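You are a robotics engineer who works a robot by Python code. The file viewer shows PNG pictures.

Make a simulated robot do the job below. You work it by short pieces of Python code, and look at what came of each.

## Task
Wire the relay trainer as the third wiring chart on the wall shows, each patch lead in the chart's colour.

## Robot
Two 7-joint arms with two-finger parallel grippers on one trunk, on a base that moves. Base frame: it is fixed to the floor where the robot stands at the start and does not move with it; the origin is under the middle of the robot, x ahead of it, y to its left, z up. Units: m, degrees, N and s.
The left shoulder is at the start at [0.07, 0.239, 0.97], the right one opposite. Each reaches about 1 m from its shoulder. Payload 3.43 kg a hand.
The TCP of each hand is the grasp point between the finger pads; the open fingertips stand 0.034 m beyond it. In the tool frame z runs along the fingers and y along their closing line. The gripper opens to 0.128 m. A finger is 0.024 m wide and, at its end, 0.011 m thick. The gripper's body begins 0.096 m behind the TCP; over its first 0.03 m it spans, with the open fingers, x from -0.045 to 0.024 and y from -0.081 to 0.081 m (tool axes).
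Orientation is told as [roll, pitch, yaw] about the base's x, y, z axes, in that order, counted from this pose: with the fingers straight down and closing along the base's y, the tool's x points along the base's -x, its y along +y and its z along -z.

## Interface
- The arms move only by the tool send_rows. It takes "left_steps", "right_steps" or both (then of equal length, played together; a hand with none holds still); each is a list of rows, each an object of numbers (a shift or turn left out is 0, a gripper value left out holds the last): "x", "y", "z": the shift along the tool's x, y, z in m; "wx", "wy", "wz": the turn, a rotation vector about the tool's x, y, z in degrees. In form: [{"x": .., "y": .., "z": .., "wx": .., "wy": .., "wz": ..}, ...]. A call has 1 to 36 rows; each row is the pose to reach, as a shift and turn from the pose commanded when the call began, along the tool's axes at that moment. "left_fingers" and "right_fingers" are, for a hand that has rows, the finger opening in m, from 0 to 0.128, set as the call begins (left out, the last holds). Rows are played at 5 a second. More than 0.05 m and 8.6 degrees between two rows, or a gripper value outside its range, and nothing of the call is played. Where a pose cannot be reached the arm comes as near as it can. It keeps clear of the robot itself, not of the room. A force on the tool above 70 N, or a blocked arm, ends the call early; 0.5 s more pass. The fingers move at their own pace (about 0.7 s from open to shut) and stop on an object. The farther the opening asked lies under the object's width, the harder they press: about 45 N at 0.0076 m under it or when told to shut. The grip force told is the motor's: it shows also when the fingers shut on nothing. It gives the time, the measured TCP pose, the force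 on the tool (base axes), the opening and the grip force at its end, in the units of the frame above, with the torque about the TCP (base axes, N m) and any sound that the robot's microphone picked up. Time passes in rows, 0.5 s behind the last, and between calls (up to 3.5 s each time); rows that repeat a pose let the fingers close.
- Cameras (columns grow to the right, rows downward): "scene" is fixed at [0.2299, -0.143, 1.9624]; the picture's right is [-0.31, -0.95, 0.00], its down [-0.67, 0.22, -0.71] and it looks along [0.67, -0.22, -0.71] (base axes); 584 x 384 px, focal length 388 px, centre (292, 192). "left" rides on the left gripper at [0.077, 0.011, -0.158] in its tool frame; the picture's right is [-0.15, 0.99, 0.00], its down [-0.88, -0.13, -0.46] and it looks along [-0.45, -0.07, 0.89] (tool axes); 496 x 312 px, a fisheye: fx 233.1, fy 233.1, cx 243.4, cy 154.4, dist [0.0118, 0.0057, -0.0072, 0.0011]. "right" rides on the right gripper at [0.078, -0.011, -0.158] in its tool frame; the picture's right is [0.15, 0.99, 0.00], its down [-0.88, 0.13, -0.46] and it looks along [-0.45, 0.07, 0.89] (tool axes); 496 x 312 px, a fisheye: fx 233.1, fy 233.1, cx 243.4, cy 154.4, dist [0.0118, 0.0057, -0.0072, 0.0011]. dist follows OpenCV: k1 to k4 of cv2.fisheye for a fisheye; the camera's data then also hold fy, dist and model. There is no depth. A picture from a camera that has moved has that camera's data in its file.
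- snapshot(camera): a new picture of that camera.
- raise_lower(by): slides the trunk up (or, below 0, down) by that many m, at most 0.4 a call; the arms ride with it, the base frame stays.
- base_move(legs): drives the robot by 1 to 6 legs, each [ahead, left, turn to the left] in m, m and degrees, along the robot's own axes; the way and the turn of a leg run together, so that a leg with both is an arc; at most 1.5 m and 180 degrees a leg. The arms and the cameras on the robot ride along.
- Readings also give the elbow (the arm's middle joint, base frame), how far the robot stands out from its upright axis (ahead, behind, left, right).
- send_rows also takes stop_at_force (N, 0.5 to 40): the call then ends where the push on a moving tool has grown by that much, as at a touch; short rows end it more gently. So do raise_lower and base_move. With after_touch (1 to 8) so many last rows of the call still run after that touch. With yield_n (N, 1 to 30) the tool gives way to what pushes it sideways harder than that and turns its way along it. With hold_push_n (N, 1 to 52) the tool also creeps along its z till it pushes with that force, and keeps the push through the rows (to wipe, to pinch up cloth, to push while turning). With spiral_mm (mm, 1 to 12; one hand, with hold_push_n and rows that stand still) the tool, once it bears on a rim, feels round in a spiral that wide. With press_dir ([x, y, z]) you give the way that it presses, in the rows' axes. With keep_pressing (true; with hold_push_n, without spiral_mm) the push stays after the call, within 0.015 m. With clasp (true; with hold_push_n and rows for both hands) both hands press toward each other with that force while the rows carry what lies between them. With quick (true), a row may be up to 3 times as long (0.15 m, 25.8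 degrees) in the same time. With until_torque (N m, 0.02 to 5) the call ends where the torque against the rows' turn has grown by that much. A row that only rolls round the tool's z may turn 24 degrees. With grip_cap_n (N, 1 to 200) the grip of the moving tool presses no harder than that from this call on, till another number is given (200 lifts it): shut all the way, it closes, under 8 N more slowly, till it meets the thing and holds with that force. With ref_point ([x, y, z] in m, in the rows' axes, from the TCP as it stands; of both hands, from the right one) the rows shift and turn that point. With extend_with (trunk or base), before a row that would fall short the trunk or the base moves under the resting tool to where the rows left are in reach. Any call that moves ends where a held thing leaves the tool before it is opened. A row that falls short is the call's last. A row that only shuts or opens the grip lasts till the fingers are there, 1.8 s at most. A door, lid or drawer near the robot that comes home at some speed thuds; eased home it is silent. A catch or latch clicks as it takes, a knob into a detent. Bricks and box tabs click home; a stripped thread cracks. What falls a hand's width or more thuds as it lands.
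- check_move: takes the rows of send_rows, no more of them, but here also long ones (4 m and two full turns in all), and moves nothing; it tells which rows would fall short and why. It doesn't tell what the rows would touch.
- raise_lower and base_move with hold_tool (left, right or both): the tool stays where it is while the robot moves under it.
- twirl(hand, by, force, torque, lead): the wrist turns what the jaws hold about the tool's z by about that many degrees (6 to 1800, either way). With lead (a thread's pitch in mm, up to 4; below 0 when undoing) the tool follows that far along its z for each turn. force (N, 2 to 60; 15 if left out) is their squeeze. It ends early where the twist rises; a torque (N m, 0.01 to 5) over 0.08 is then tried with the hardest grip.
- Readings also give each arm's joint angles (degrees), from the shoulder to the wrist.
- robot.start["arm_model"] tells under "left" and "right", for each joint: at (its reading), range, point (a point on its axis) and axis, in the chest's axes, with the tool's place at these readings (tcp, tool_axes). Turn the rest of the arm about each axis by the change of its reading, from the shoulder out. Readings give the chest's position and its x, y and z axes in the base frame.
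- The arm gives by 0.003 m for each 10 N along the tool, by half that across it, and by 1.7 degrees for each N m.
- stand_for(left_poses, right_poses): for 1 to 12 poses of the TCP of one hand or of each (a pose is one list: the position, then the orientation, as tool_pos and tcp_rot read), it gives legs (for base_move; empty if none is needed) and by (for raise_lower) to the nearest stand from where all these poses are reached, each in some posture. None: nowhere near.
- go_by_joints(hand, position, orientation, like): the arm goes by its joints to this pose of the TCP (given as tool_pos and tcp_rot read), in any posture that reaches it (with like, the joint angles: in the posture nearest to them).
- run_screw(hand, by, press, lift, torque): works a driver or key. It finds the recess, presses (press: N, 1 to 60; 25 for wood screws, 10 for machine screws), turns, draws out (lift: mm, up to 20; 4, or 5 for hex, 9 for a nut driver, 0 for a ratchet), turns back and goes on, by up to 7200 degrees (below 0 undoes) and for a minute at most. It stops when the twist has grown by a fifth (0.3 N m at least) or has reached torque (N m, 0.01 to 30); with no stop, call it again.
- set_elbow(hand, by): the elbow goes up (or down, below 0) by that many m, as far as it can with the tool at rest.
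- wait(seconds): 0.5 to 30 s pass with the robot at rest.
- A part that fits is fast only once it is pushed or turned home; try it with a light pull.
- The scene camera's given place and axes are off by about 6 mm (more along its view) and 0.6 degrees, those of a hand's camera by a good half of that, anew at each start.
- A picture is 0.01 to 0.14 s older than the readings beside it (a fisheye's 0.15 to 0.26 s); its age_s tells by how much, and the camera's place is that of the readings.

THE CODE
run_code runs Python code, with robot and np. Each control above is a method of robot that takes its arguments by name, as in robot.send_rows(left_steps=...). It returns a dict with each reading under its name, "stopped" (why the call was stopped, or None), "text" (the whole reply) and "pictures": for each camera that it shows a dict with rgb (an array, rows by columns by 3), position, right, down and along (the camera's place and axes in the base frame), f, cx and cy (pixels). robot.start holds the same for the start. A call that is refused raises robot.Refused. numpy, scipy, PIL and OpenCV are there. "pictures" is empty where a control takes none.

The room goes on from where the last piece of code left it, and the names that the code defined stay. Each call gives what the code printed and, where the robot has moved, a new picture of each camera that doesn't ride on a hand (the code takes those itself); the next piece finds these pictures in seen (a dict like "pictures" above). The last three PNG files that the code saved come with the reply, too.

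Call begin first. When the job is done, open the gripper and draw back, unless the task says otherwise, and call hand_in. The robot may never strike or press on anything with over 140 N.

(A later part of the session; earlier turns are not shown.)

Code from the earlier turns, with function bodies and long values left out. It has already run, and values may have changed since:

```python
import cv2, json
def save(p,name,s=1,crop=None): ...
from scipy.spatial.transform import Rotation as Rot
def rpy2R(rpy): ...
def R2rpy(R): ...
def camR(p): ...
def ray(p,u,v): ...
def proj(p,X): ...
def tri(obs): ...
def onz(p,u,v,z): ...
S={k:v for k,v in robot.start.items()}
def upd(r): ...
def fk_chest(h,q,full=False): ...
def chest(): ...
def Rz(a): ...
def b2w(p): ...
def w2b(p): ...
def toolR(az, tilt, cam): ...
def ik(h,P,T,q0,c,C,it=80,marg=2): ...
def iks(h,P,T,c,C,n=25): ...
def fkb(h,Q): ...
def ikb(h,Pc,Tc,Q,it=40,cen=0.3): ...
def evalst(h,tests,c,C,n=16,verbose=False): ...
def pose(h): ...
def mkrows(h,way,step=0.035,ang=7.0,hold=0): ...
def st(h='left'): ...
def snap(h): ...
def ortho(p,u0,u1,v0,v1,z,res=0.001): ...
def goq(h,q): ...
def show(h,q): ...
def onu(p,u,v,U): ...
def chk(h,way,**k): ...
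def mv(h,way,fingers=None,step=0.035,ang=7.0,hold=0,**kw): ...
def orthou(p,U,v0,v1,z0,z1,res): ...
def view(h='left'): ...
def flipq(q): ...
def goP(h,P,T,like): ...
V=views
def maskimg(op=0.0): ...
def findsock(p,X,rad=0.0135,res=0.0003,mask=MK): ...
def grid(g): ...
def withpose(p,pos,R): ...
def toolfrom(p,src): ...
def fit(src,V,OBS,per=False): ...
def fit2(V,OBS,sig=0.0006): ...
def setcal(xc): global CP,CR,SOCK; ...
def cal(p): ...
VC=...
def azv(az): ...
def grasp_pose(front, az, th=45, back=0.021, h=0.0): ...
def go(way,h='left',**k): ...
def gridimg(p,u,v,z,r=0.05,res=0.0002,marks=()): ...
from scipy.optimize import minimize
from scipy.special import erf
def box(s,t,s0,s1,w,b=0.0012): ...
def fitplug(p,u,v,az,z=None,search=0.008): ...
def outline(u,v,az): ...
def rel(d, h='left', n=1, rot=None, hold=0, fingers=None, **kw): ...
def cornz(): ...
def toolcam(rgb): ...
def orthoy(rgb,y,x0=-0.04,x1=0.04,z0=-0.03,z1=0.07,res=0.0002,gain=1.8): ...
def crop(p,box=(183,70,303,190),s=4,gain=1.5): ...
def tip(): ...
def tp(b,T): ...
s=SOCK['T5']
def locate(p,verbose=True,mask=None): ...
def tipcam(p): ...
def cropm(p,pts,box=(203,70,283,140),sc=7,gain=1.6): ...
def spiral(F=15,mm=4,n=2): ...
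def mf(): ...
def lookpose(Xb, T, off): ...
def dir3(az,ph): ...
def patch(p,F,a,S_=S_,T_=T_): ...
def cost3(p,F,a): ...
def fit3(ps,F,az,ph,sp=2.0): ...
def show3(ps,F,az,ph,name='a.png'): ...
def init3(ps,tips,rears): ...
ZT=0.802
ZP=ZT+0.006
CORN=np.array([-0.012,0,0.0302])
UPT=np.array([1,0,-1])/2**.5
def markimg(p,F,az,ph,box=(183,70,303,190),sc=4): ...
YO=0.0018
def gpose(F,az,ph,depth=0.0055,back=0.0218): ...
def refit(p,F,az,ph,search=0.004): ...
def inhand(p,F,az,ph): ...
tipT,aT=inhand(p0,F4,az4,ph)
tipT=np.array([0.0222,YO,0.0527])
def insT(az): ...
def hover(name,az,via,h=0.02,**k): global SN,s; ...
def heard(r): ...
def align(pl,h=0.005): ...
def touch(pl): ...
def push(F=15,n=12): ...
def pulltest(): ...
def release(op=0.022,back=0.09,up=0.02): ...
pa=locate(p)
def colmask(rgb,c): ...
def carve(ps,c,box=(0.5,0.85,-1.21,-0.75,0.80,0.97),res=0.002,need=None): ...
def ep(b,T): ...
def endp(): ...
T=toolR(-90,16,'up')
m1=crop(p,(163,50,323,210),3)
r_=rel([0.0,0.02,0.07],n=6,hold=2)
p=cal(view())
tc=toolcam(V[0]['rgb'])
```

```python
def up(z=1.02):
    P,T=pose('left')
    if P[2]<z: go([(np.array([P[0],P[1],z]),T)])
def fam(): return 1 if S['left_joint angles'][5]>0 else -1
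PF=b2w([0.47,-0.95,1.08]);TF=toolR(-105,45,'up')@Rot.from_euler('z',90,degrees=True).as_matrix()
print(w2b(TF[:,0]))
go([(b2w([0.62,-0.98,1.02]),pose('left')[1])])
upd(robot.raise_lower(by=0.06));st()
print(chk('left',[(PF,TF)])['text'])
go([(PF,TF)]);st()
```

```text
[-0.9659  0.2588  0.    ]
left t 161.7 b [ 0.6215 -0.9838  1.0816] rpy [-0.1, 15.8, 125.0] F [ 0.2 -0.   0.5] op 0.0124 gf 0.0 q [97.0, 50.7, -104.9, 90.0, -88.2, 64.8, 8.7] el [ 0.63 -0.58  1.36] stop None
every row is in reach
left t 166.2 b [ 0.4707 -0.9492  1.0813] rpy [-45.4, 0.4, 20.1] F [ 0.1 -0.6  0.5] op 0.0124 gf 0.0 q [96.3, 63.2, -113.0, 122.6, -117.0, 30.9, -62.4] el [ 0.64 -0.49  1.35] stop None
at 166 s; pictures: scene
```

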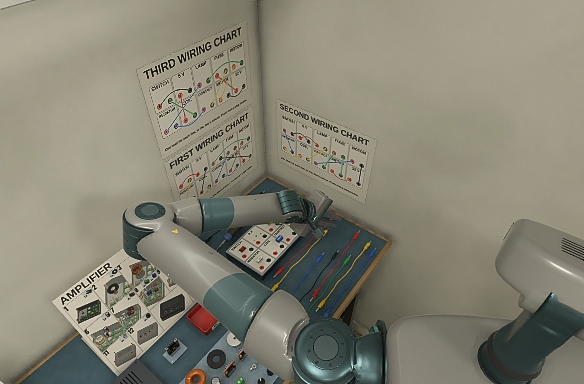

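```python
def setfam(f):
    if fam()==f: return
    P,T=pose('left')
    if np.linalg.norm(P-PF)>0.01:
        up(1.0);go([(PF,TF)])
    goP('left',PF,TF,flipq(S['left_joint angles']));st()
    assert fam()==f
setfam(-1)
F=np.array([0.599,-0.838,ZP]);az=88;ph=0
P,T=gpose(F,az,ph)
go([(b2w([0.55,-0.88,1.02]),toolR(120,10,'up')),(P+[0,0,0.1],T),(P+[0,0,0.04],T)],fingers=0.018,hold=2);st()
p=cal(view());F,az,c_=refit(p,F,az,ph,0.008);print(F,az,c_)
save(np.hstack([markimg(p,F,az,ph),gridimg(p,F[0],F[1],ZP,0.048)[:480]]),'a.png')
```

```text
left t 171.9 b [ 0.4696 -0.9488  1.0793] rpy [-45.1, 0.1, 20.0] F [0.5 0.7 0. ] op 0.0124 gf 0.1 q [90.5, 63.8, -106.5, 122.7, 62.9, -33.6, 115.7] el [ 0.64 -0.49  1.33] stop None
left t 176.9 b [ 0.5974 -0.8743  0.8727] rpy [0.2, 45.0, -57.1] F [-0.8 -0.4 -0.3] op 0.0182 gf 0.2 q [77.8, 20.2, -126.1, 46.2, 104.4, -97.8, -8.0] el [ 0.52 -0.77  1.23] stop None
[ 0.602 -0.841  0.808] 87.2992683959983 -1.2147125984836493
at 177 s; pictures: scene, a.png
```

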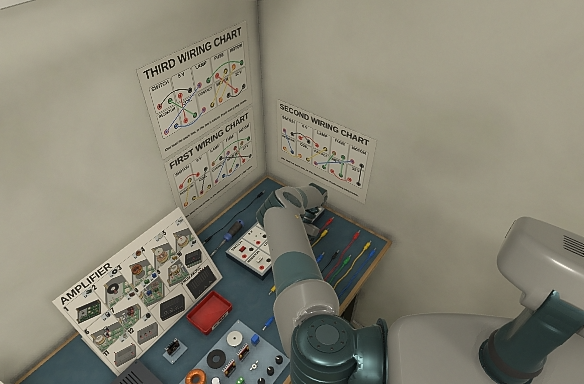

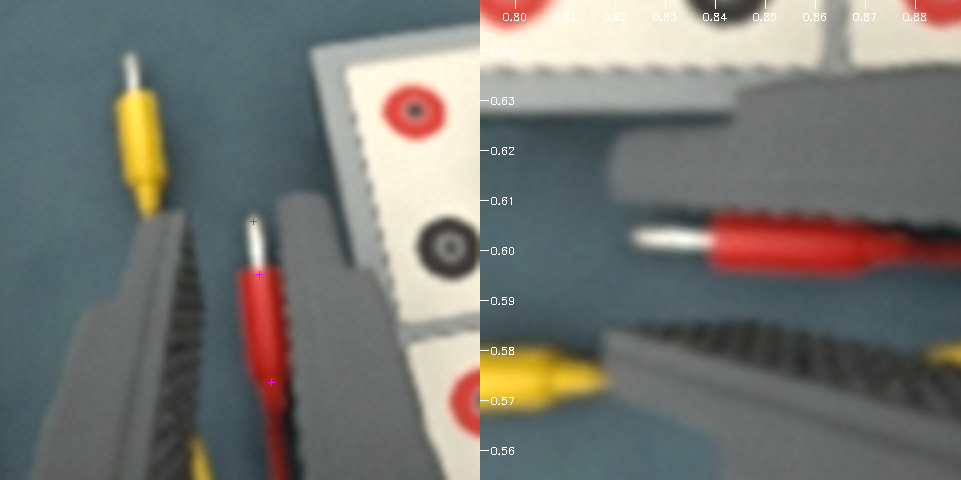

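```python
a=b2w(dir3(az,0));T=toolR(az,45,'up')
Tr=Rot.from_rotvec(a*np.radians(-9)).as_matrix()@T
if w2b(Tr[:,2])[0]<w2b(T[:,2])[0]: Tr=Rot.from_rotvec(a*np.radians(9)).as_matrix()@T
print(w2b(Tr[:,2]))
G=F-0.041*dir3(az,0)+[-0.001,0,0]
P=b2w(G)-Tr@(CORN+0.003*UPT+[0,YO,0])
go([(P+[0,0,0.04],Tr)],fingers=0.012,hold=2)
p=cal(view());F2,az2,c_=refit(p,F,az,ph,0.004);print(F2-F);m1=markimg(p,F2,az2,0)
P=P+b2w(F2-F)
r_=go([(P+[0,0,0.008],Tr)],step=0.004,stop_at_force=3,hold=1)
r_=rel([0,0,-0.010],n=10,stop_at_force=2.5);print(heard(r_),cornz())
p=cal(view());save(np.hstack([m1,markimg(p,F2,az2,0)]),'a.png')
```

```text
[ 0.1438  0.7011 -0.6984]
[0.0006 0.0007 0.    ]
["stopped in row 10 (left hand): the force on the tool changed by as much as was asked; the commanded pose now lies on the row's line, as far along as the tool got"] [ 0.5973 -0.8821  0.8042]
at 183 s; pictures: scene, a.png
```

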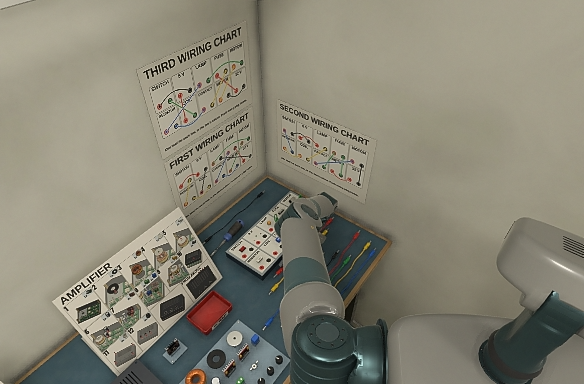

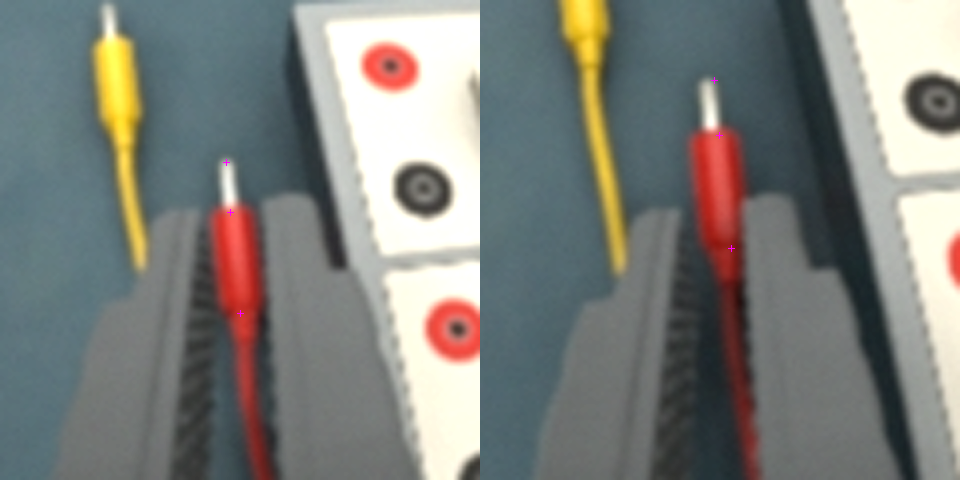

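```python
rel([0,0,0.0005],hold=3,fingers=0.005);st()
rel([-0.010,0,0],n=5,hold=1)
rel([0,0,0],hold=3,fingers=0.014)
rel([0,0,0.015],n=3)
F=F2+[-0.012,0,0]
P,T=gpose(F,az,0)
go([(P+[0,0,0.03],T)],fingers=0.019,hold=2,step=0.015)
p=cal(view());F,az,c_=refit(p,F,az,0,0.008);print(F,az,c_)
save(markimg(p,F,az,0),'a.png')
```

```text
left t 184.1 b [ 0.5925 -0.8936  0.8339] rpy [12.4, 44.4, -48.8] F [ 0.1 -0.3 -0.4] op 0.0044 gf 0.0 q [72.6, 14.2, -125.1, 37.4, 97.7, -96.6, -4.1] el [ 0.48 -0.79  1.19] stop None
[ 0.5937 -0.8489  0.808 ] 84.8889932252385 -1.1504919985105044
at 189 s; pictures: scene, a.png
```

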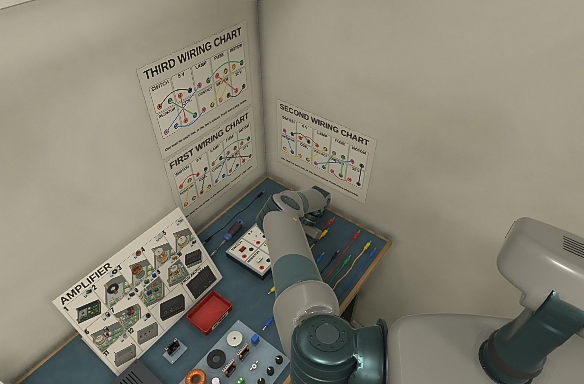

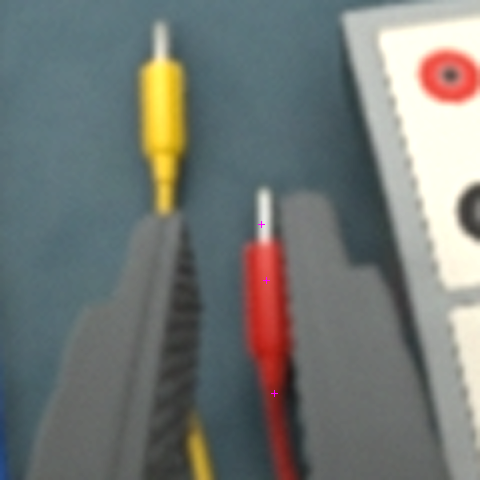

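```python
COL='red'
S_,T_=np.meshgrid(np.arange(-0.046,0.0245,0.0006),np.arange(-0.0102,0.0103,0.0006))
RP=(S_>-0.005)&(abs(T_)<0.0052);RBd=S_<0.010
def feat(I,c):
    r,g,b=I[...,0],I[...,1],I[...,2];n=r+g+b+30
    return {'red':(r-np.maximum(g,b))/n,'green':(g-np.maximum(r,b))/n,'blue':(b-g)/n,'yellow':(np.minimum(r,g)-b)/n,'black':-np.minimum(b,np.median(b)*1.1)}[c]
def ncc(a,b):
    a=a-a.mean();b=b-b.mean();return (a*b).sum()/np.sqrt((a*a).sum()*(b*b).sum()+1e-12)
def cost3(p,F,a):
    if 'f32' not in p: p['f32']=p['rgb'].astype(np.float32)
    Fw=b2w(F);aw=b2w(a);d=Fw-0.01*aw-p['position'];d/=np.linalg.norm(d)
    n=np.cross(d,aw);sn=np.linalg.norm(n);n/=sn;cot=(d@aw)/sn;s,t=S_,T_
    uv=proj(p,Fw+s[...,None]*aw+t[...,None]*n).astype(np.float32)
    I=cv2.remap(p['f32'],uv[...,0],uv[...,1],cv2.INTER_LINEAR)
    e=np.sqrt(np.clip(0.006**2-t**2,0,None))*cot;b=0.0013;bs=b/sn
    def bx(s0,s1,w): return 0.25*(erf((s-s0)/bs)-erf((s-s1)/bs))*(erf((t+w)/b)-erf((t-w)/b))
    body=bx(-0.030-abs(e),abs(e),0.006);pin=bx(-0.01,0.0155,0.002)*(1-body if cot>0 else 0.5*(1+erf(s/bs)))
    if cot<=0: body=body*(1-pin)
    body=np.maximum(body,np.maximum(bx(-0.040,-0.02,0.0034),bx(-0.07,-0.03,0.0019)))
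    return -ncc(I.min(-1)[RP],pin[RP])-1.5*ncc(feat(I,COL)[RBd],body[RBd])
F,az,c_=refit(p,F,az,0,0.010);print(F,az,c_)
save(markimg(p,F,az,0),'a.png')
```

```text
[ 0.5951 -0.8396  0.808 ] 83.61440303653663 -2.3591097959904017
at 189 s; pictures: a.png
```

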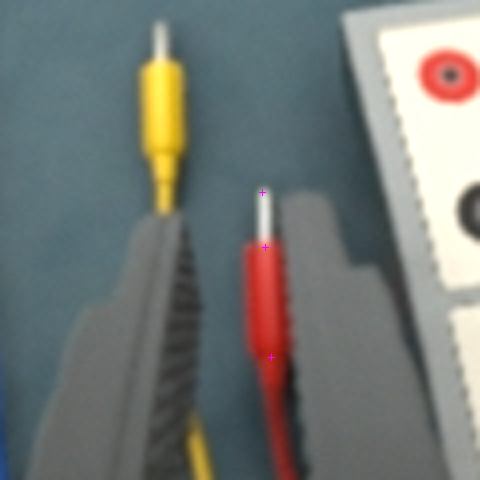

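```python
def lower(F,az,ph,touch=True):
    P,T=gpose(F,az,ph)
    r=go([(P+[0,0,0.010],T)],step=0.006,stop_at_force=4,hold=2)
    if r['stopped']: raise RuntimeError('bumped')
    p=cal(view());F,az,c=refit(p,F,az,ph,0.004);print('refit',F,round(az,1),round(c,2))
    P,T=gpose(F,az,ph)
    e=w2b(P-pose('left')[0])
    go([(pose('left')[0]+b2w([e[0],e[1],-0.002]),T)],hold=1)
    if touch:
        r=rel([0,0,e[2]-0.003],n=16,stop_at_force=2.5)
    else:
        r=rel([0,0,e[2]+0.002],n=10,stop_at_force=2.5)
    print('touched' if r['stopped'] else 'no touch','corner',cornz())
    p=cal(view());F,az,c=refit(p,F,az,ph,0.002);t,a=inhand(p,F,az,ph)
    return F,az,p,t,a,bool(r['stopped'])
def fit_inhand(p,depth,a):
    def f(x):
        Ft=CORN+depth*UPT+x[0]/1000*a+[0,x[1]/1000,0]
        return cost3(p,w2b(p['P']+p['T']@Ft),w2b(p['T']@a))
    x0=np.array(min((f([i,1.8]),[i,1.8]) for i in np.arange(15,31,1.0))[1])
    o=minimize(f,x0,method='Nelder-Mead',options=dict(initial_simplex=np.vstack([x0,x0+0.5*np.eye(2)]),xatol=0.03,fatol=1e-4))
    print('in hand: front %.1f y %.1f cost %.2f'%(*o.x,o.fun))
    return CORN+depth*UPT+(o.x[0]/1000+0.016)*a+[0,o.x[1]/1000,0]
def closeup(a,depth=0.0055,lift=0.035):
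    global tipT,aT
    rel([0,0,0.0002],hold=4,fingers=0.0)
    rel([0,0,lift],n=4,hold=2);st()
    aT=np.array([a[0],0,a[2]]);aT/=np.linalg.norm(aT)
    p=cal(view());tipT=fit_inhand(p,depth,aT);print(tipT)
    return cropm(p,[w2b(p['P']+p['T']@tipT),w2b(p['P']+p['T']@(tipT-0.016*aT))],(183,70,303,190),4,1.5)
F,az,p,t,a,tch=lower(F,az,0);m1=markimg(p,F,az,0)
m2=closeup(a);save(np.hstack([m1,m2]),'a.png')
```

```text
refit [ 0.5962 -0.8427  0.808 ] 83.9 -2.38
touched corner [ 0.5906 -0.8635  0.8024]
front ahead of corner 0.0226  axis above corner 0.0056  y 0.0000 axis [0.705 0.001 0.71 ]
left t 197.1 b [ 0.5915 -0.8741  0.868 ] rpy [-0.1, 45.2, -61.0] F [ 0.1 -0.4 -0.2] op 0.0096 gf 45.2 q [76.2, 21.3, -120.4, 49.5, 97.4, -99.5, -7.7] el [ 0.53 -0.76  1.22] stop None
in hand: front 23.4 y 0.9 cost -2.29
[0.0196 0.0009 0.0542]
at 197 s; pictures: scene, a.png
```

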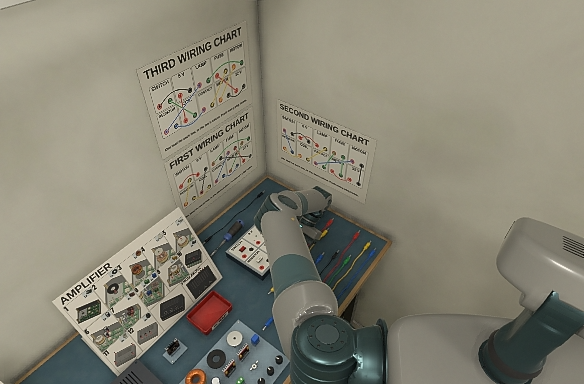

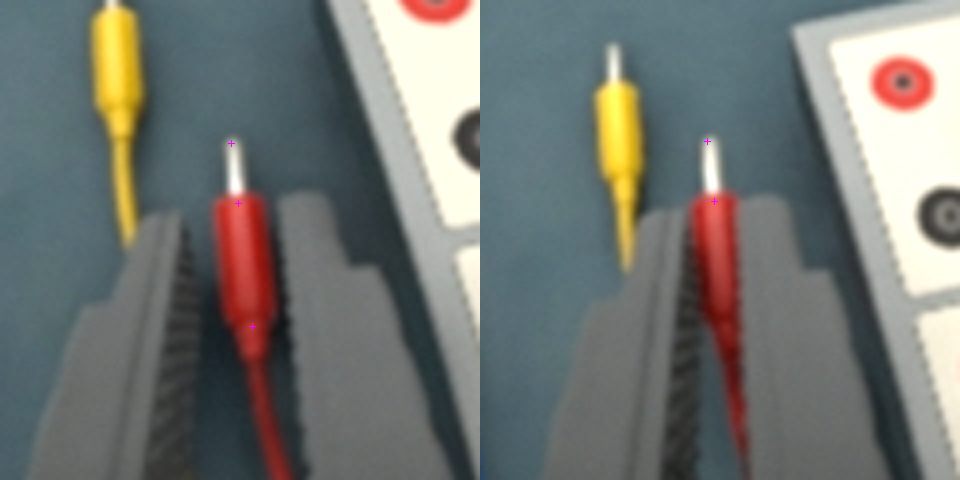

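```python
def fit_inhand(p,depth,a):
    def f(x):
        Ft=CORN+depth*UPT+x/1000*a+[0,0.0016,0]
        return cost3(p,w2b(p['P']+p['T']@Ft),w2b(p['T']@a))
    xs=np.arange(14,32,0.2);c=[f(x) for x in xs];x=xs[np.argmin(c)]
    print('in hand: front %.1f cost %.2f'%(x,min(c)))
    return CORN+depth*UPT+(x/1000+0.016)*a+[0,0.0016,0]
tipT[1]=0.0016
pl=hover('T6',-5,[tp([0.59,-0.90,0.88],toolR(100,10,'up')),tp([0.61,-1.0,0.885],toolR(-40,25,'down')),tp([0.67,-1.041,0.875],toolR(-10,43,'down'))])
save(pl,'l.png',2)
```

```text
left t 202.7 b [ 0.7007 -1.0437  0.9089] rpy [-0.3, -44.9, 29.9] F [ 0.1 -0.2 -0.3] op 0.0096 gf 44.8 q [77.0, 27.9, -110.1, 66.8, 42.0, -73.6, 114.5] el [ 0.55 -0.73  1.24] stop None
locate n 12 shift mm [-0.7  0.9  0.5] rot [ 0.13 -0.02 -0.04] rms px 0.13
tip-s [-0.0024 -0.0027  0.0204]
at 203 s; pictures: scene, l.png
```

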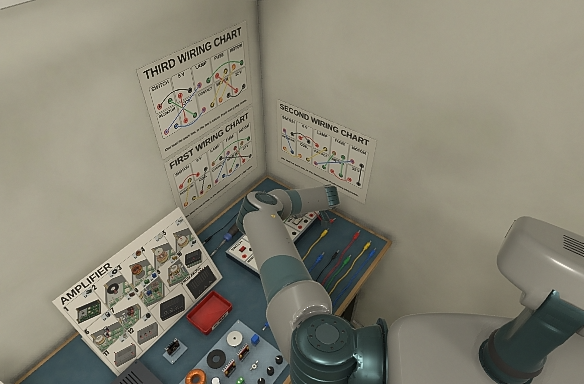

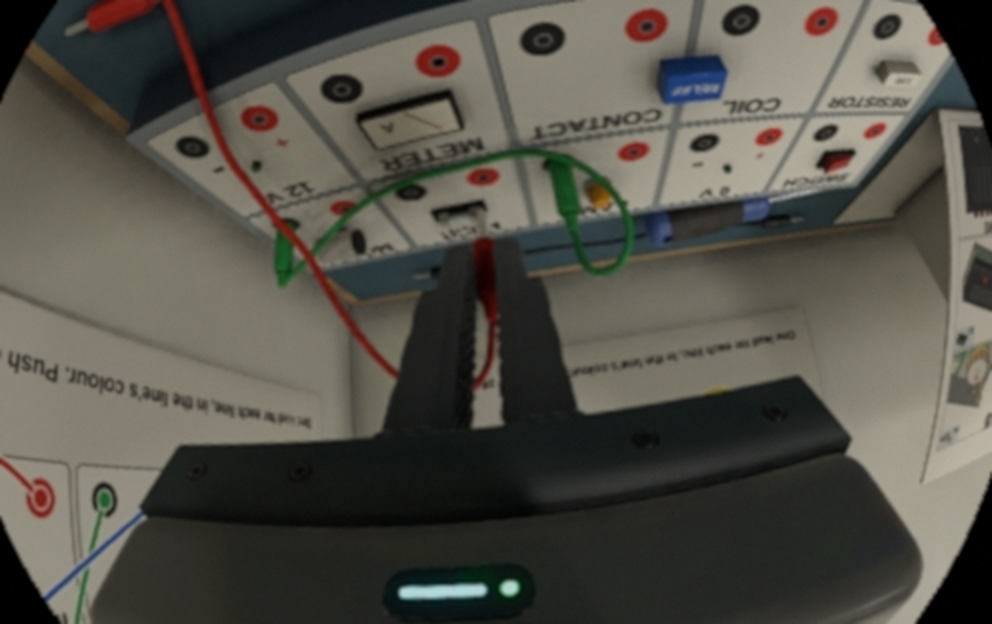

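```python
def insert(pl,F=15):
    pl=align(pl);m1=cropm(pl,[s,tipcam(pl)],sc=4)
    pl=touch(pl);m2=cropm(pl,[s,tipcam(pl)],sc=4)
    dz=(tipcam(pl)-s)[2]
    if dz>0.0035:
        save(np.hstack([m1,m2]),'a.png');print('met something above the socket');return False
    r=spiral(F,4 if dz>-0.003 else 2);h=heard(r);print(h)
    pl=locate(cal(view()));e=tipcam(pl)-s;print('end tip-s',e)
    save(np.hstack([m1,m2,cropm(pl,[s,tipcam(pl)],sc=4)]),'a.png')
    if not any('snap' in l for l in h): return False
    return pulltest()
ok=insert(pl);print(ok)
if ok: p=release(op=0.019);save(p,'b.png',2)
```

```text
locate n 14 shift mm [-0.1 -0.   0.5] rot [ 0.08 -0.07 -0.02] rms px 0.13
tip-s [0.0013 0.0007 0.0063]
["stopped in row 15 (left hand): the force on the tool changed by as much as was asked; the commanded pose now lies on the row's line, as far along as the tool got"]
locate n 12 shift mm [ 1.  -0.1  0. ] rot [ 0.16 -0.05 -0.06] rms px 0.09
touch tip-s [-0.0005  0.0004 -0.0052] F [0.1 0.  0.4]
['the left tool went since the first touch: [-0.0015, -0.0018, -0.0077]', 'heard: snap', 'stopped in row 2 (left hand): it sank and bears again, or is held from two sides; the commanded pose is now the measured one']
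locate n 12 shift mm [-0.4  0.1 -1.5] rot [ 0.23 -0.31  0.05] rms px 0.1
end tip-s [ 0.0001  0.0005 -0.016 ]
pull [ 0.2  0.7 -4.1] rose -0.0001 []
True
[]
at 220 s; pictures: scene, a.png, b.png
```

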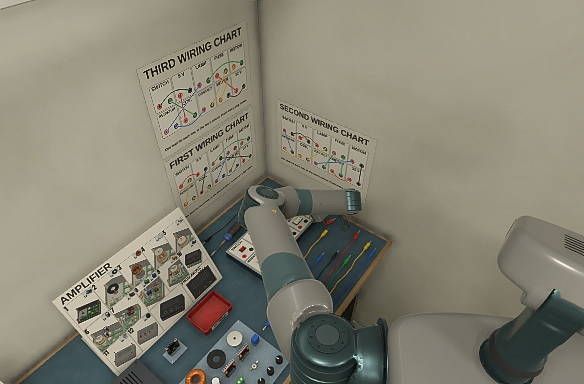

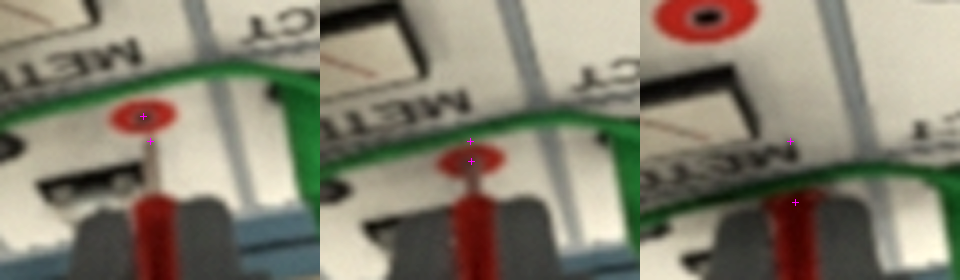

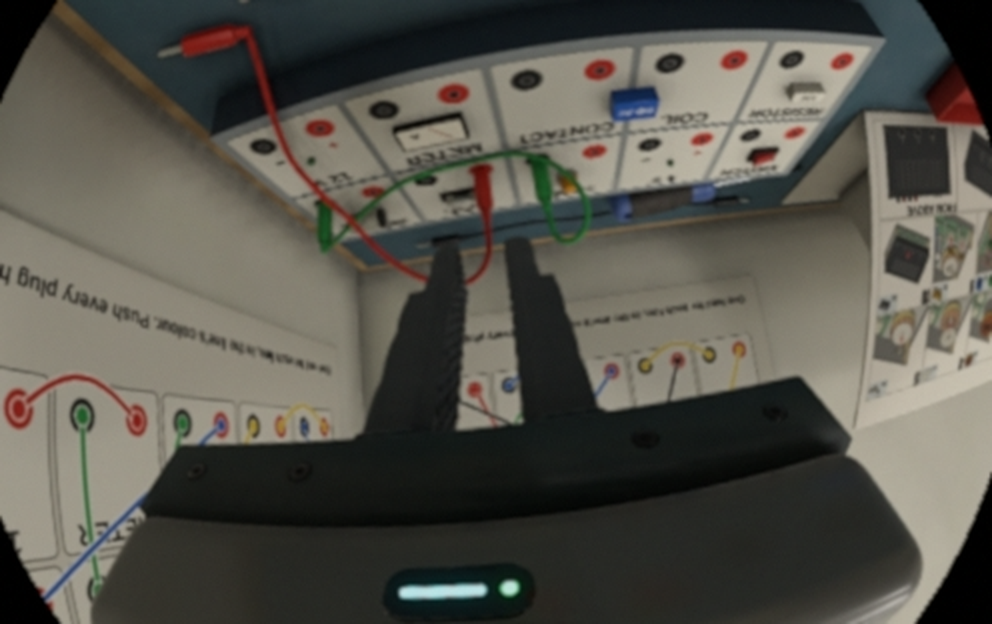

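```python
pl=locate(p)
def guess(p,tipuv,rearuv,z=None,sc=2):
    z=ZP if z is None else z
    t=w2b(onz(p,tipuv[0]/sc,tipuv[1]/sc,z));r=w2b(onz(p,rearuv[0]/sc,rearuv[1]/sc,z));a=t-r;L_=np.linalg.norm(a);a/=L_
    print('len',round(L_,4));return t-0.016*a,np.degrees(np.arctan2(a[1],a[0]))
F,az=guess(pl,(160,53),(248,33));F,az,c_=refit(pl,F,az,0,0.006);print(F,az,c_)
setfam(1)
def hoverplug(F,az,ph=0,op=0.022,h=0.05,via=(),search=0.008):
    P,T=gpose(F,az,ph)
    go(list(via)+[(P+[0,0,0.12],T),(P+[0,0,h],T)],fingers=op,hold=2);st()
    p=cal(view());F,az,c=refit(p,F,az,ph,search);print(F,round(az,1),round(c,2))
    return F,az,p
F,az,p=hoverplug(F,az)
save(markimg(p,F,az,0,(143,50,343,220),3),'a.png')
```

```text
locate n 15 shift mm [1.  1.  0.1] rot [0.11 0.   0.04] rms px 0.15
len 0.0523
[ 0.579  -1.1692  0.808 ] -102.90412969767361 -2.226966077809193
left t 228.9 b [ 0.4707 -0.9501  1.0802] rpy [-44.9, 0.1, 19.9] F [ 1.2 -0.2  0.4] op 0.0185 gf 0.0 q [77.0, 64.6, -89.5, 122.4, -115.0, 40.1, -69.9] el [ 0.64 -0.48  1.29] stop None
left t 232.8 b [ 0.5898 -1.1357  0.8843] rpy [-0.1, 45.0, 112.3] F [ 0.1 -0.4 -0.1] op 0.0214 gf 0.0 q [59.3, 34.7, -76.3, 60.1, -86.0, 32.5, -33.4] el [ 0.56 -0.66  1.16] stop None
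[ 0.5793 -1.1671  0.808 ] -104.9 -2.2
at 233 s; pictures: scene, a.png
```

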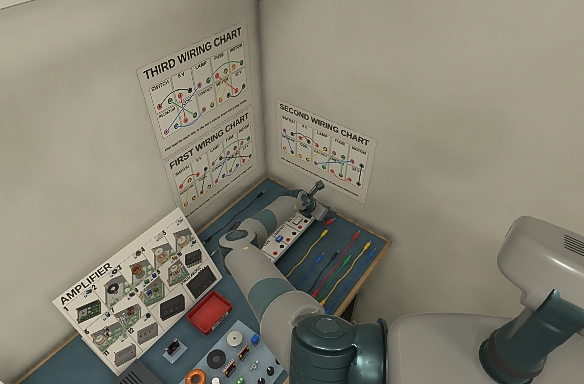

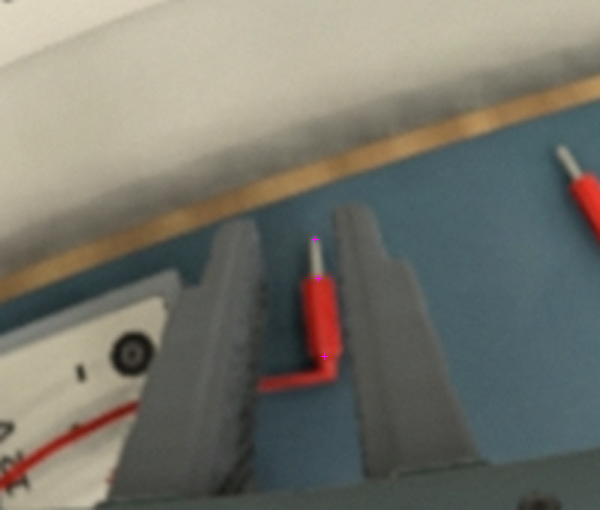

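```python
QF=np.array([100,62,-117,122.6,-117,29,-60.])
def setfam(f):
    if fam()==f: return
    P,T=pose('left')
    if np.linalg.norm(P-PF)>0.01:
        up(1.0);go([(PF,TF)])
    goP('left',PF,TF,QF if f>0 else flipq(QF));st()
    assert fam()==f
def lower(F,az,ph,touch=True,daz=0):
    def gp(F,az):
        P,T=gpose(F,az,ph)
        if daz:
            G=b2w(F-0.0218*dir3(az,ph));R=Rz(daz);P=G+R@(P-G);T=R@T
        return P,T
    P,T=gp(F,az)
    r=go([(P+[0,0,0.010],T)],step=0.006,stop_at_force=4,hold=2)
    if r['stopped']: raise RuntimeError('bumped')
    p=cal(view());F,az,c=refit(p,F,az,ph,0.006);print('refit',F,round(az,1),round(c,2))
    if c>-1.6: save(markimg(p,F,az,ph),'a.png');raise RuntimeError('poor fit')
    P,T=gp(F,az)
    e=w2b(P-pose('left')[0])
    go([(pose('left')[0]+b2w([e[0],e[1],-0.002]),T)],hold=1)
    r=rel([0,0,e[2]-0.003],n=16,stop_at_force=2.5) if touch else rel([0,0,e[2]+0.002],n=10,stop_at_force=2.5)
    print('touched' if r['stopped'] else 'no touch','corner',cornz())
    p=cal(view());F,az,c=refit(p,F,az,ph,0.004);t,a=inhand(p,F,az,ph)
    return F,az,p,t,a,bool(r['stopped'])
rel([0,0,0],hold=1,fingers=0.020)
F,az,p,t,a,tch=lower(F,az,0,daz=6);m1=markimg(p,F,az,0);save(m1,'a.png')
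```

```text
refit [ 0.5792 -1.1675  0.808 ] -104.4 -2.13
touched corner [ 0.588  -1.1465  0.8036]
front ahead of corner 0.0216  axis above corner 0.0044  y 0.0023 axis [0.705 0.058 0.707]
at 240 s; pictures: scene, a.png
```

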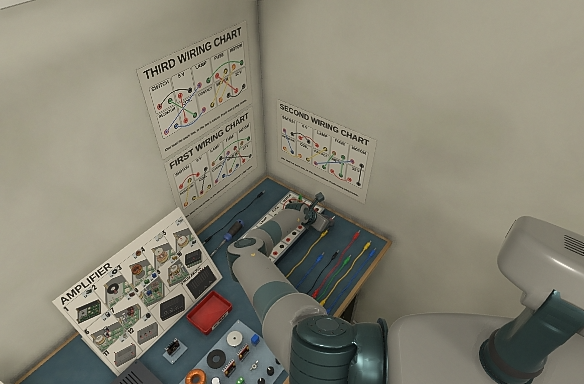

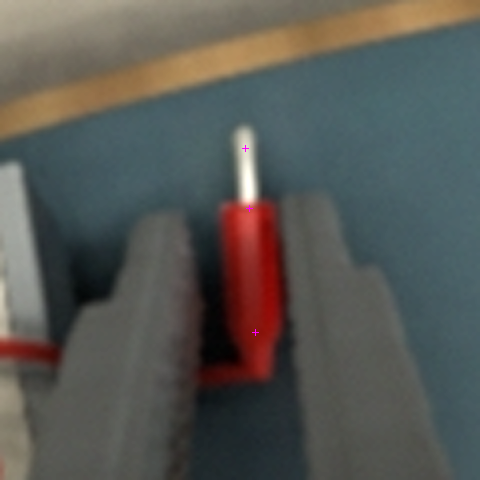

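```python
P,T=pose('left')
rel(w2b(T@np.array([0,0.002,0]))+[0,0,0.0003],hold=2,fingers=0.015)
p1=cal(view())
def fitpitch(p,F,az):
    Rr_=F-0.03*dir3(az,0)
    def mk(x):
        ph=x[3]*3;a=dir3(x[2]*3,ph);r=np.array([x[0]/1000,x[1]/1000,ZP+max(0,0.03*np.sin(np.radians(ph)))]);return r+0.03*a,a
    f=lambda x:cost3(p,*mk(x));best=None
    for ph in(-15,-7,0):
        x0=np.array([Rr_[0]*1000,Rr_[1]*1000,az/3,ph/3])
        o=minimize(f,x0,method='Nelder-Mead',options=dict(initial_simplex=np.vstack([x0,x0+np.eye(4)]),xatol=0.04,fatol=1e-4))
        if best is None or o.fun<best.fun: best=o
    return mk(best.x)[0],best.x[2]*3,best.x[3]*3,best.fun
print(fitpitch(p,F,az));F1,az1,ph1,c_=fitpitch(p1,F,az);print(F1,az1,ph1,c_)
save(markimg(p1,F1,az1,ph1),'a.png')
```

```text
(array([ 0.5812, -1.1591,  0.827 ]), np.float64(-104.7043435627294), np.float64(-39.24973155043864), np.float64(-2.250947188620139))
[ 0.5842 -1.165   0.8202] -96.40895159387163 -23.91083161812108 -2.252882183165737
at 240 s; pictures: scene, a.png
```

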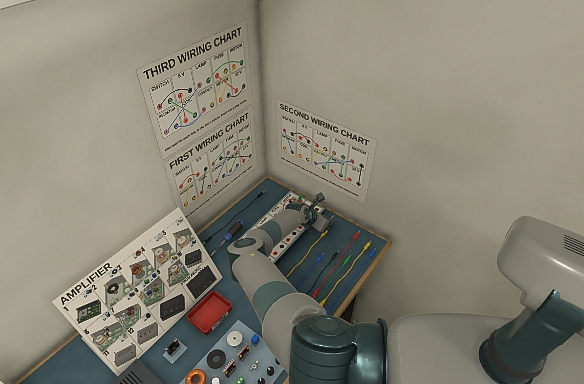

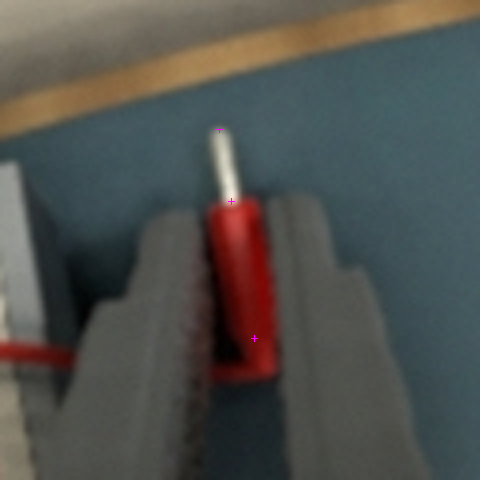

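```python
rel([0,0,0.0003],hold=4,fingers=0.0)
rel([0,0,0.008],n=2)
P,T=pose('left');G=P+T@CORN;R=Rz(-24)
P2=G+b2w([-0.035,0.003,0])+R@(P-G)
go([(P2,R@T)],step=0.01,ang=5,hold=1)
r_=rel([0,0,-0.008],n=8,stop_at_force=2.5);print(heard(r_),cornz())
rel([0,0,0.001],hold=3,fingers=0.024)
rel([0,0,0.035],n=5,hold=2)
p=cal(view());c=cornz();az=-123;F=np.array([c[0],c[1],ZP])+0.022*dir3(az,0)
F,az,c_=refit(p,F,az,0,0.008);print(F,az,c_,fitpitch(p,F,az))
save(markimg(p,F,az,0,(143,50,343,220),3),'a.png')
```

```text
[] [ 0.5512 -1.1439  0.8028]
[ 0.5378 -1.1599  0.808 ] -130.34225140766694 -2.2701005256475972 (array([ 0.5379, -1.1595,  0.8093]), np.float64(-130.48086033337094), np.float64(-2.457754721873198), np.float64(-2.271741568328762))
at 249 s; pictures: scene, a.png
```

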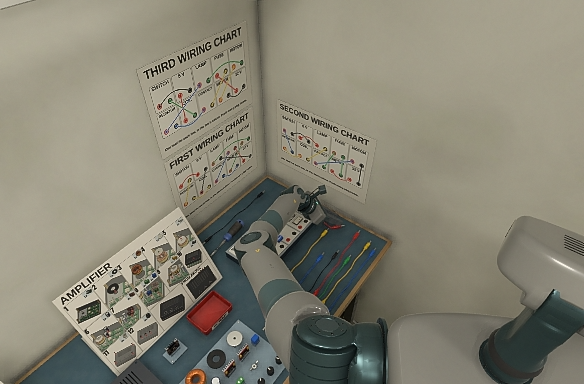

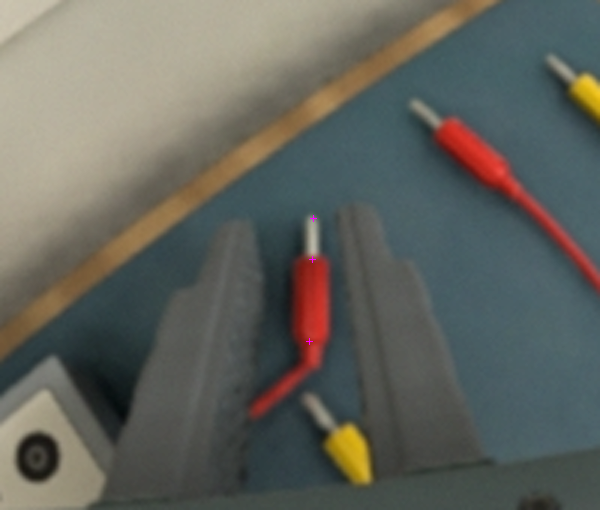

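```python
rel([0,0,0],hold=1,fingers=0.020)
F,az,p,t,a,tch=lower(F,az,0);m1=markimg(p,F,az,0)
fp=fitpitch(p,F,az);print(fp)
if abs(fp[2])<6:
    m2=closeup(a);save(np.hstack([m1,m2]),'a.png')
else: save(m1,'a.png')
```

```text
refit [ 0.5378 -1.1601  0.808 ] -130.2 -2.21
touched corner [ 0.5541 -1.1437  0.8017]
front ahead of corner 0.0218  axis above corner 0.0063  y -0.0003 axis [ 0.707 -0.005  0.707]
(array([ 0.5392, -1.1589,  0.809 ]), np.float64(-129.95360089729542), np.float64(-1.8307964288298626), np.float64(-2.1987846348894067))
left t 258.6 b [ 0.5605 -1.1352  0.8676] rpy [0.1, 45.0, 84.8] F [ 0.3 -0.7  1. ] op 0.0096 gf 45.4 q [59.9, 23.3, -66.1, 33.3, -67.0, 58.9, -83.4] el [ 0.52 -0.72  1.15] stop None
in hand: front 22.0 cost -1.99
[0.0188 0.0016 0.0532]
at 259 s; pictures: scene, a.png
```

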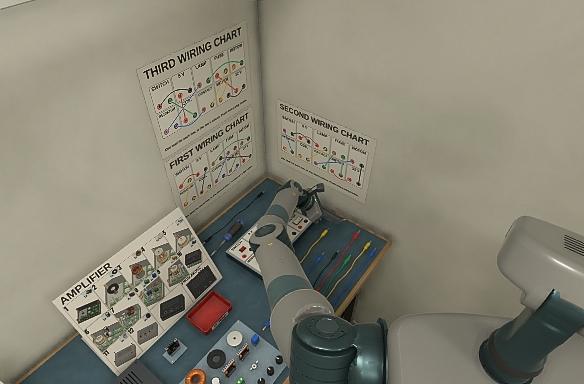

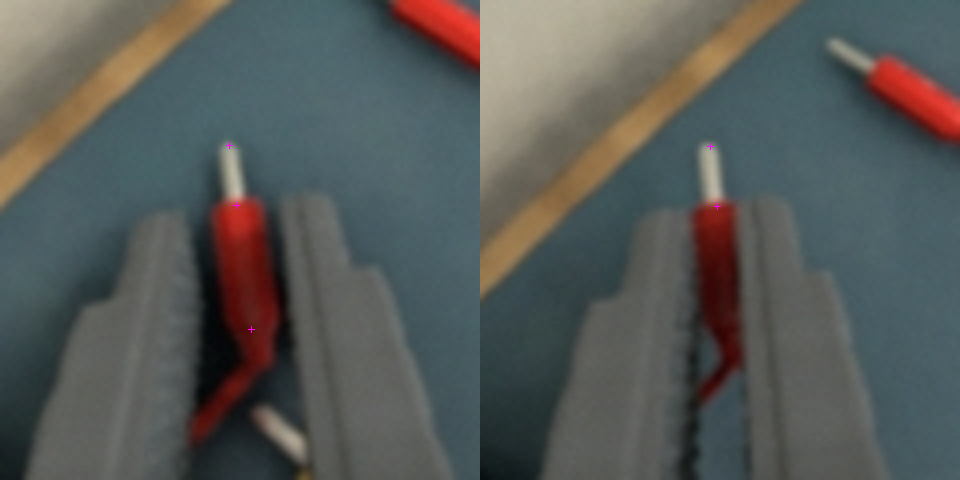

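```python
pl=hover('B8',-5,[tp([0.55,-1.11,0.87],toolR(-150,10,'up')),tp([0.60,-1.11,0.87],toolR(10,25,'down'))])
save(pl,'l.png',2)
```

```text
left t 263.3 b [ 0.624  -1.1145  0.9094] rpy [-0.4, -44.9, 30.2] F [ 0.2  0.1 -0.1] op 0.0096 gf 44.5 q [79.1, 14.3, -116.8, 56.8, -129.6, 73.5, -62.6] el [ 0.49 -0.8   1.25] stop None
locate n 10 shift mm [ 1.1  0.1 -0.4] rot [ 0.06 -0.04 -0.08] rms px 0.05
tip-s [0.0022 0.0018 0.0214]
at 263 s; pictures: scene, l.png
```

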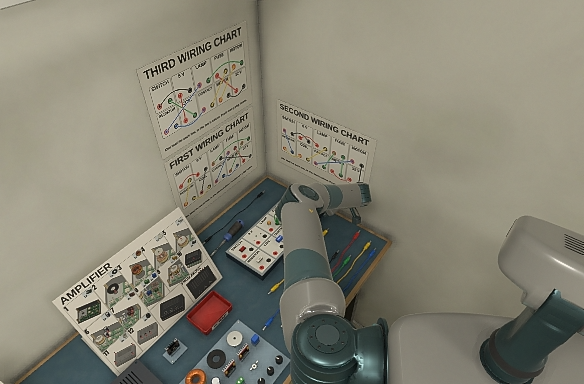

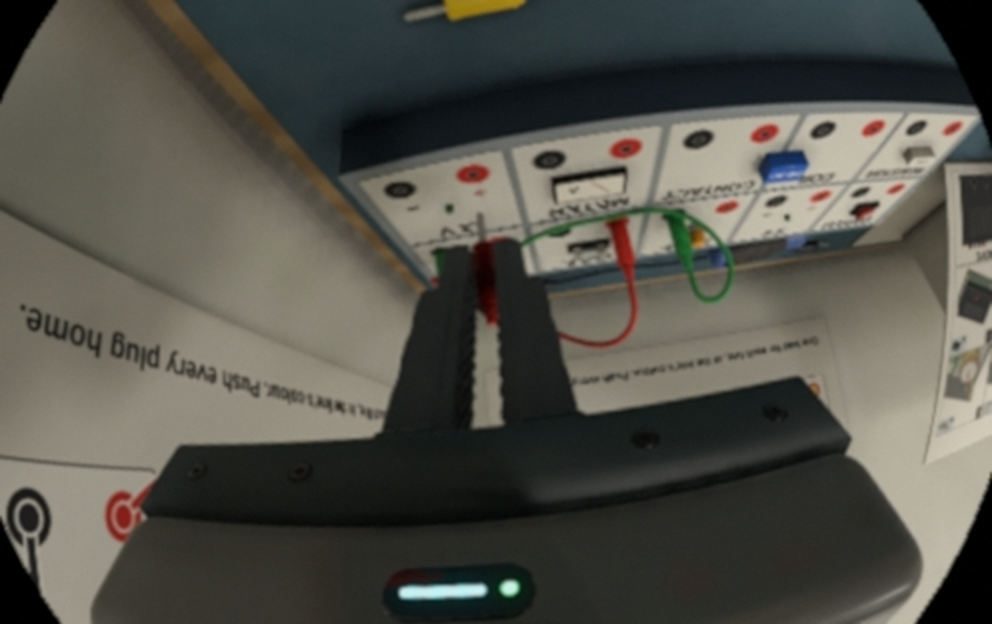

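```python
ok=insert(pl);print(ok)
if ok:
    p=release(op=0.019);pa=locate(p)
    go([(b2w([0.58,-1.05,1.02]),toolR(0,10,'down')),lookpose([0.69,-1.08,0.85],toolR(-150,5,'up'),[0.035,0,0.17])],hold=2,fingers=0.10);st()
    pb=cal(view());save(np.vstack([pa['rgb'],pb['rgb']]),'b.png',1.8)
```

```text
locate n 7 shift mm [0.2 0.5 1. ] rot [ 0.06 -0.01 -0.04] rms px 0.04
tip-s [ 0.0013 -0.0007  0.0043]
["stopped in row 14 (left hand): the force on the tool changed by as much as was asked; the commanded pose now lies on the row's line, as far along as the tool got"]
locate n 7 shift mm [-0.1 -0.   0.6] rot [ 0.06  0.01 -0.1 ] rms px 0.05
touch tip-s [-0.0008  0.0007 -0.0045] F [0.9 2.4 1.3]
['the left tool went since the first touch: [-0.0012, -0.001, -0.0071]', 'heard: snap', 'stopped in row 2 (left hand): it sank and bears again, or is held from two sides; the commanded pose is now the measured one']
locate n 10 shift mm [ 0.9  0.2 -0.2] rot [-0.03 -0.1   0.02] rms px 0.08
end tip-s [-0.0001  0.0009 -0.0166]
pull [-0.1  1.4 -3.4] rose 0.0000 []
True
[]
locate n 8 shift mm [0.9 0.1 0.1] rot [ 0.03 -0.09 -0.03] rms px 0.08
CHECK: left hand would fall short: row 11 (row 11: the arm is stretched; short by 0.011 m and 2.0 degrees; no clear posture reaches the last pose from here; it does with the base 0.1 m ahead and 0.0 to the left; it does with the tool turned by [-13.0, -27.0, 3.0] degrees about the base axes; with extend_with the robot looks for a place from which the rows are in reach)
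Traceback (most recent call last):
  File "code63", line 5, in <module>
    go([(b2w([0.58,-1.05,1.02]),toolR(0,10,'down')),lookpose([0.69,-1.08,0.85],toolR(-150,5,'up'),[0.035,0,0.17])],hold=2,fingers=0.10);st()
    ~~^^^^^^^^^^^^^^^^^^^^^^^^^^^^^^^^^^^^^^^^^^^^^^^^^^^^^^^^^^^^^^^^^^^^^^^^^^^^^^^^^^^^^^^^^^^^^^^^^^^^^^^^^^^^^^^^^^^^^^^^^^^^^^^^^
  File "code24", line 11, in go
    if 'every row' not in tx: print('CHECK:',tx); raise RuntimeError('unreachable')
                                                  ^^^^^^^^^^^^^^^^^^^^^^^^^^^^^^^^^
RuntimeError: unreachable
at 280 s; pictures: scene, a.png
```

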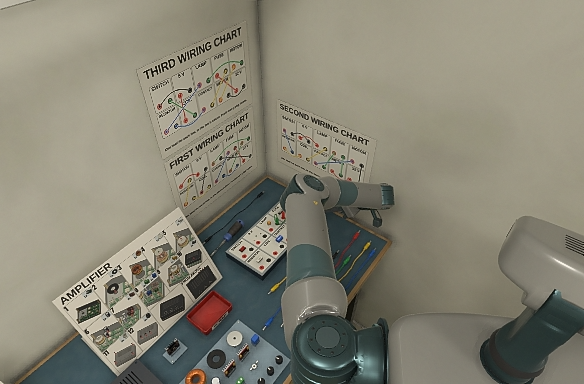

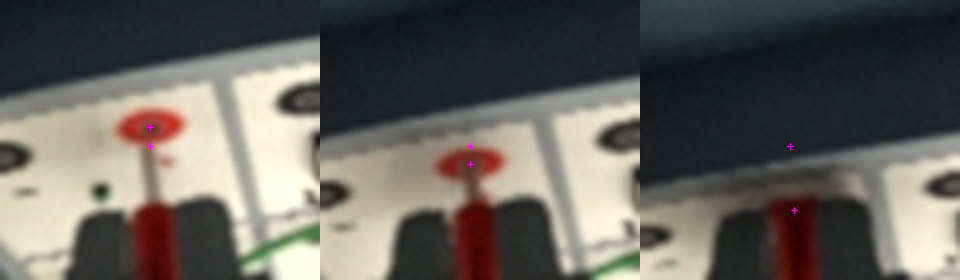

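```python
def overview(vv=-1.03,fingers=0.10):
    go([(b2w([0.58,-1.0,1.02]),toolR(0,10,'down')),(b2w([0.68,vv,1.0]),toolR(-90,25,'up'))],hold=2,fingers=fingers);st()
    return cal(view())
pb=overview();save(np.vstack([pa['rgb'],pb['rgb']]),'b.png',1.8)
```

```text
left t 285.4 b [ 0.68   -1.0302  1.0009] rpy [0.0, 24.8, 125.1] F [ 1.  -0.2  0.3] op 0.1004 gf 0.0 q [78.1, 47.9, -89.0, 74.1, -93.7, 55.4, -4.4] el [ 0.62 -0.6   1.28] stop None
at 285 s; pictures: scene, b.png
```

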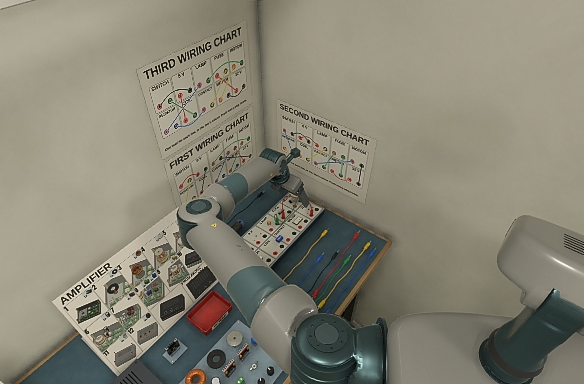

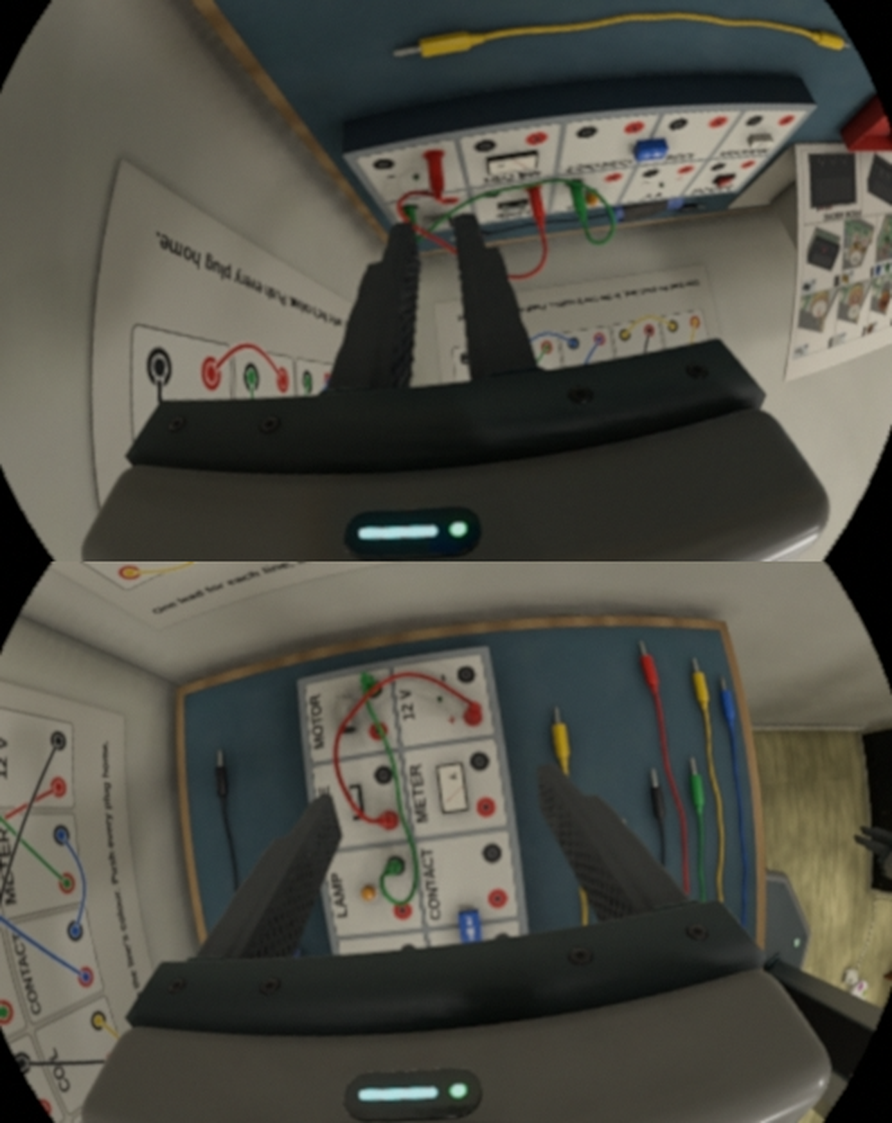

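```python
COL='yellow'
setfam(-1)
VIAL=[(b2w([0.53,-0.88,1.02]),toolR(120,10,'up'))]
F,az,p=hoverplug(np.array([0.573,-0.779,ZP]),90,via=VIAL,op=0.021,h=0.04)
m0=markimg(p,F,az,0)
F,az,p,t,a,tch=lower(F,az,0);m1=markimg(p,F,az,0)
fp=fitpitch(p,F,az);print(fp)
if abs(fp[2])<6 and tch:
    m2=closeup(a);save(np.hstack([m0,m1,m2]),'a.png',0.7)
else: save(np.hstack([m0,m1]),'a.png')
```

```text
left t 294.3 b [ 0.4699 -0.9508  1.081 ] rpy [-45.1, 0.0, 19.9] F [ 0.1 -0.4 -0.1] op 0.1004 gf 0.1 q [96.8, 62.9, -113.8, 122.7, 62.3, -30.9, 118.2] el [ 0.64 -0.49  1.35] stop None
left t 299.1 b [ 0.5705 -0.8126  0.8705] rpy [-0.2, 44.9, -55.0] F [0.5 0.3 0.9] op 0.0212 gf 0.0 q [80.0, 29.2, -126.3, 66.3, 103.7, -93.7, 4.5] el [ 0.57 -0.72  1.25] stop None
[ 0.5742 -0.778   0.808 ] 85.3 -2.39
refit [ 0.5751 -0.7792  0.808 ] 85.0 -2.37
touched corner [ 0.5717 -0.8016  0.8032]
front ahead of corner 0.0237  axis above corner 0.0048  y 0.0003 axis [ 0.711 -0.003  0.703]
(array([ 0.576 , -0.7794,  0.8108]), np.float64(84.67605216995901), np.float64(-5.446586032821392), np.float64(-2.381383331824082))
left t 307.5 b [ 0.5708 -0.8137  0.868 ] rpy [0.0, 44.7, -60.4] F [ 0.4 -0.1 -0.8] op 0.0097 gf 44.9 q [78.9, 30.1, -122.7, 69.2, 97.7, -95.4, 3.6] el [ 0.57 -0.71  1.25] stop None
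in hand: front 23.6 cost -2.17
[0.02   0.0016 0.0542]
at 308 s; pictures: scene, a.png
```

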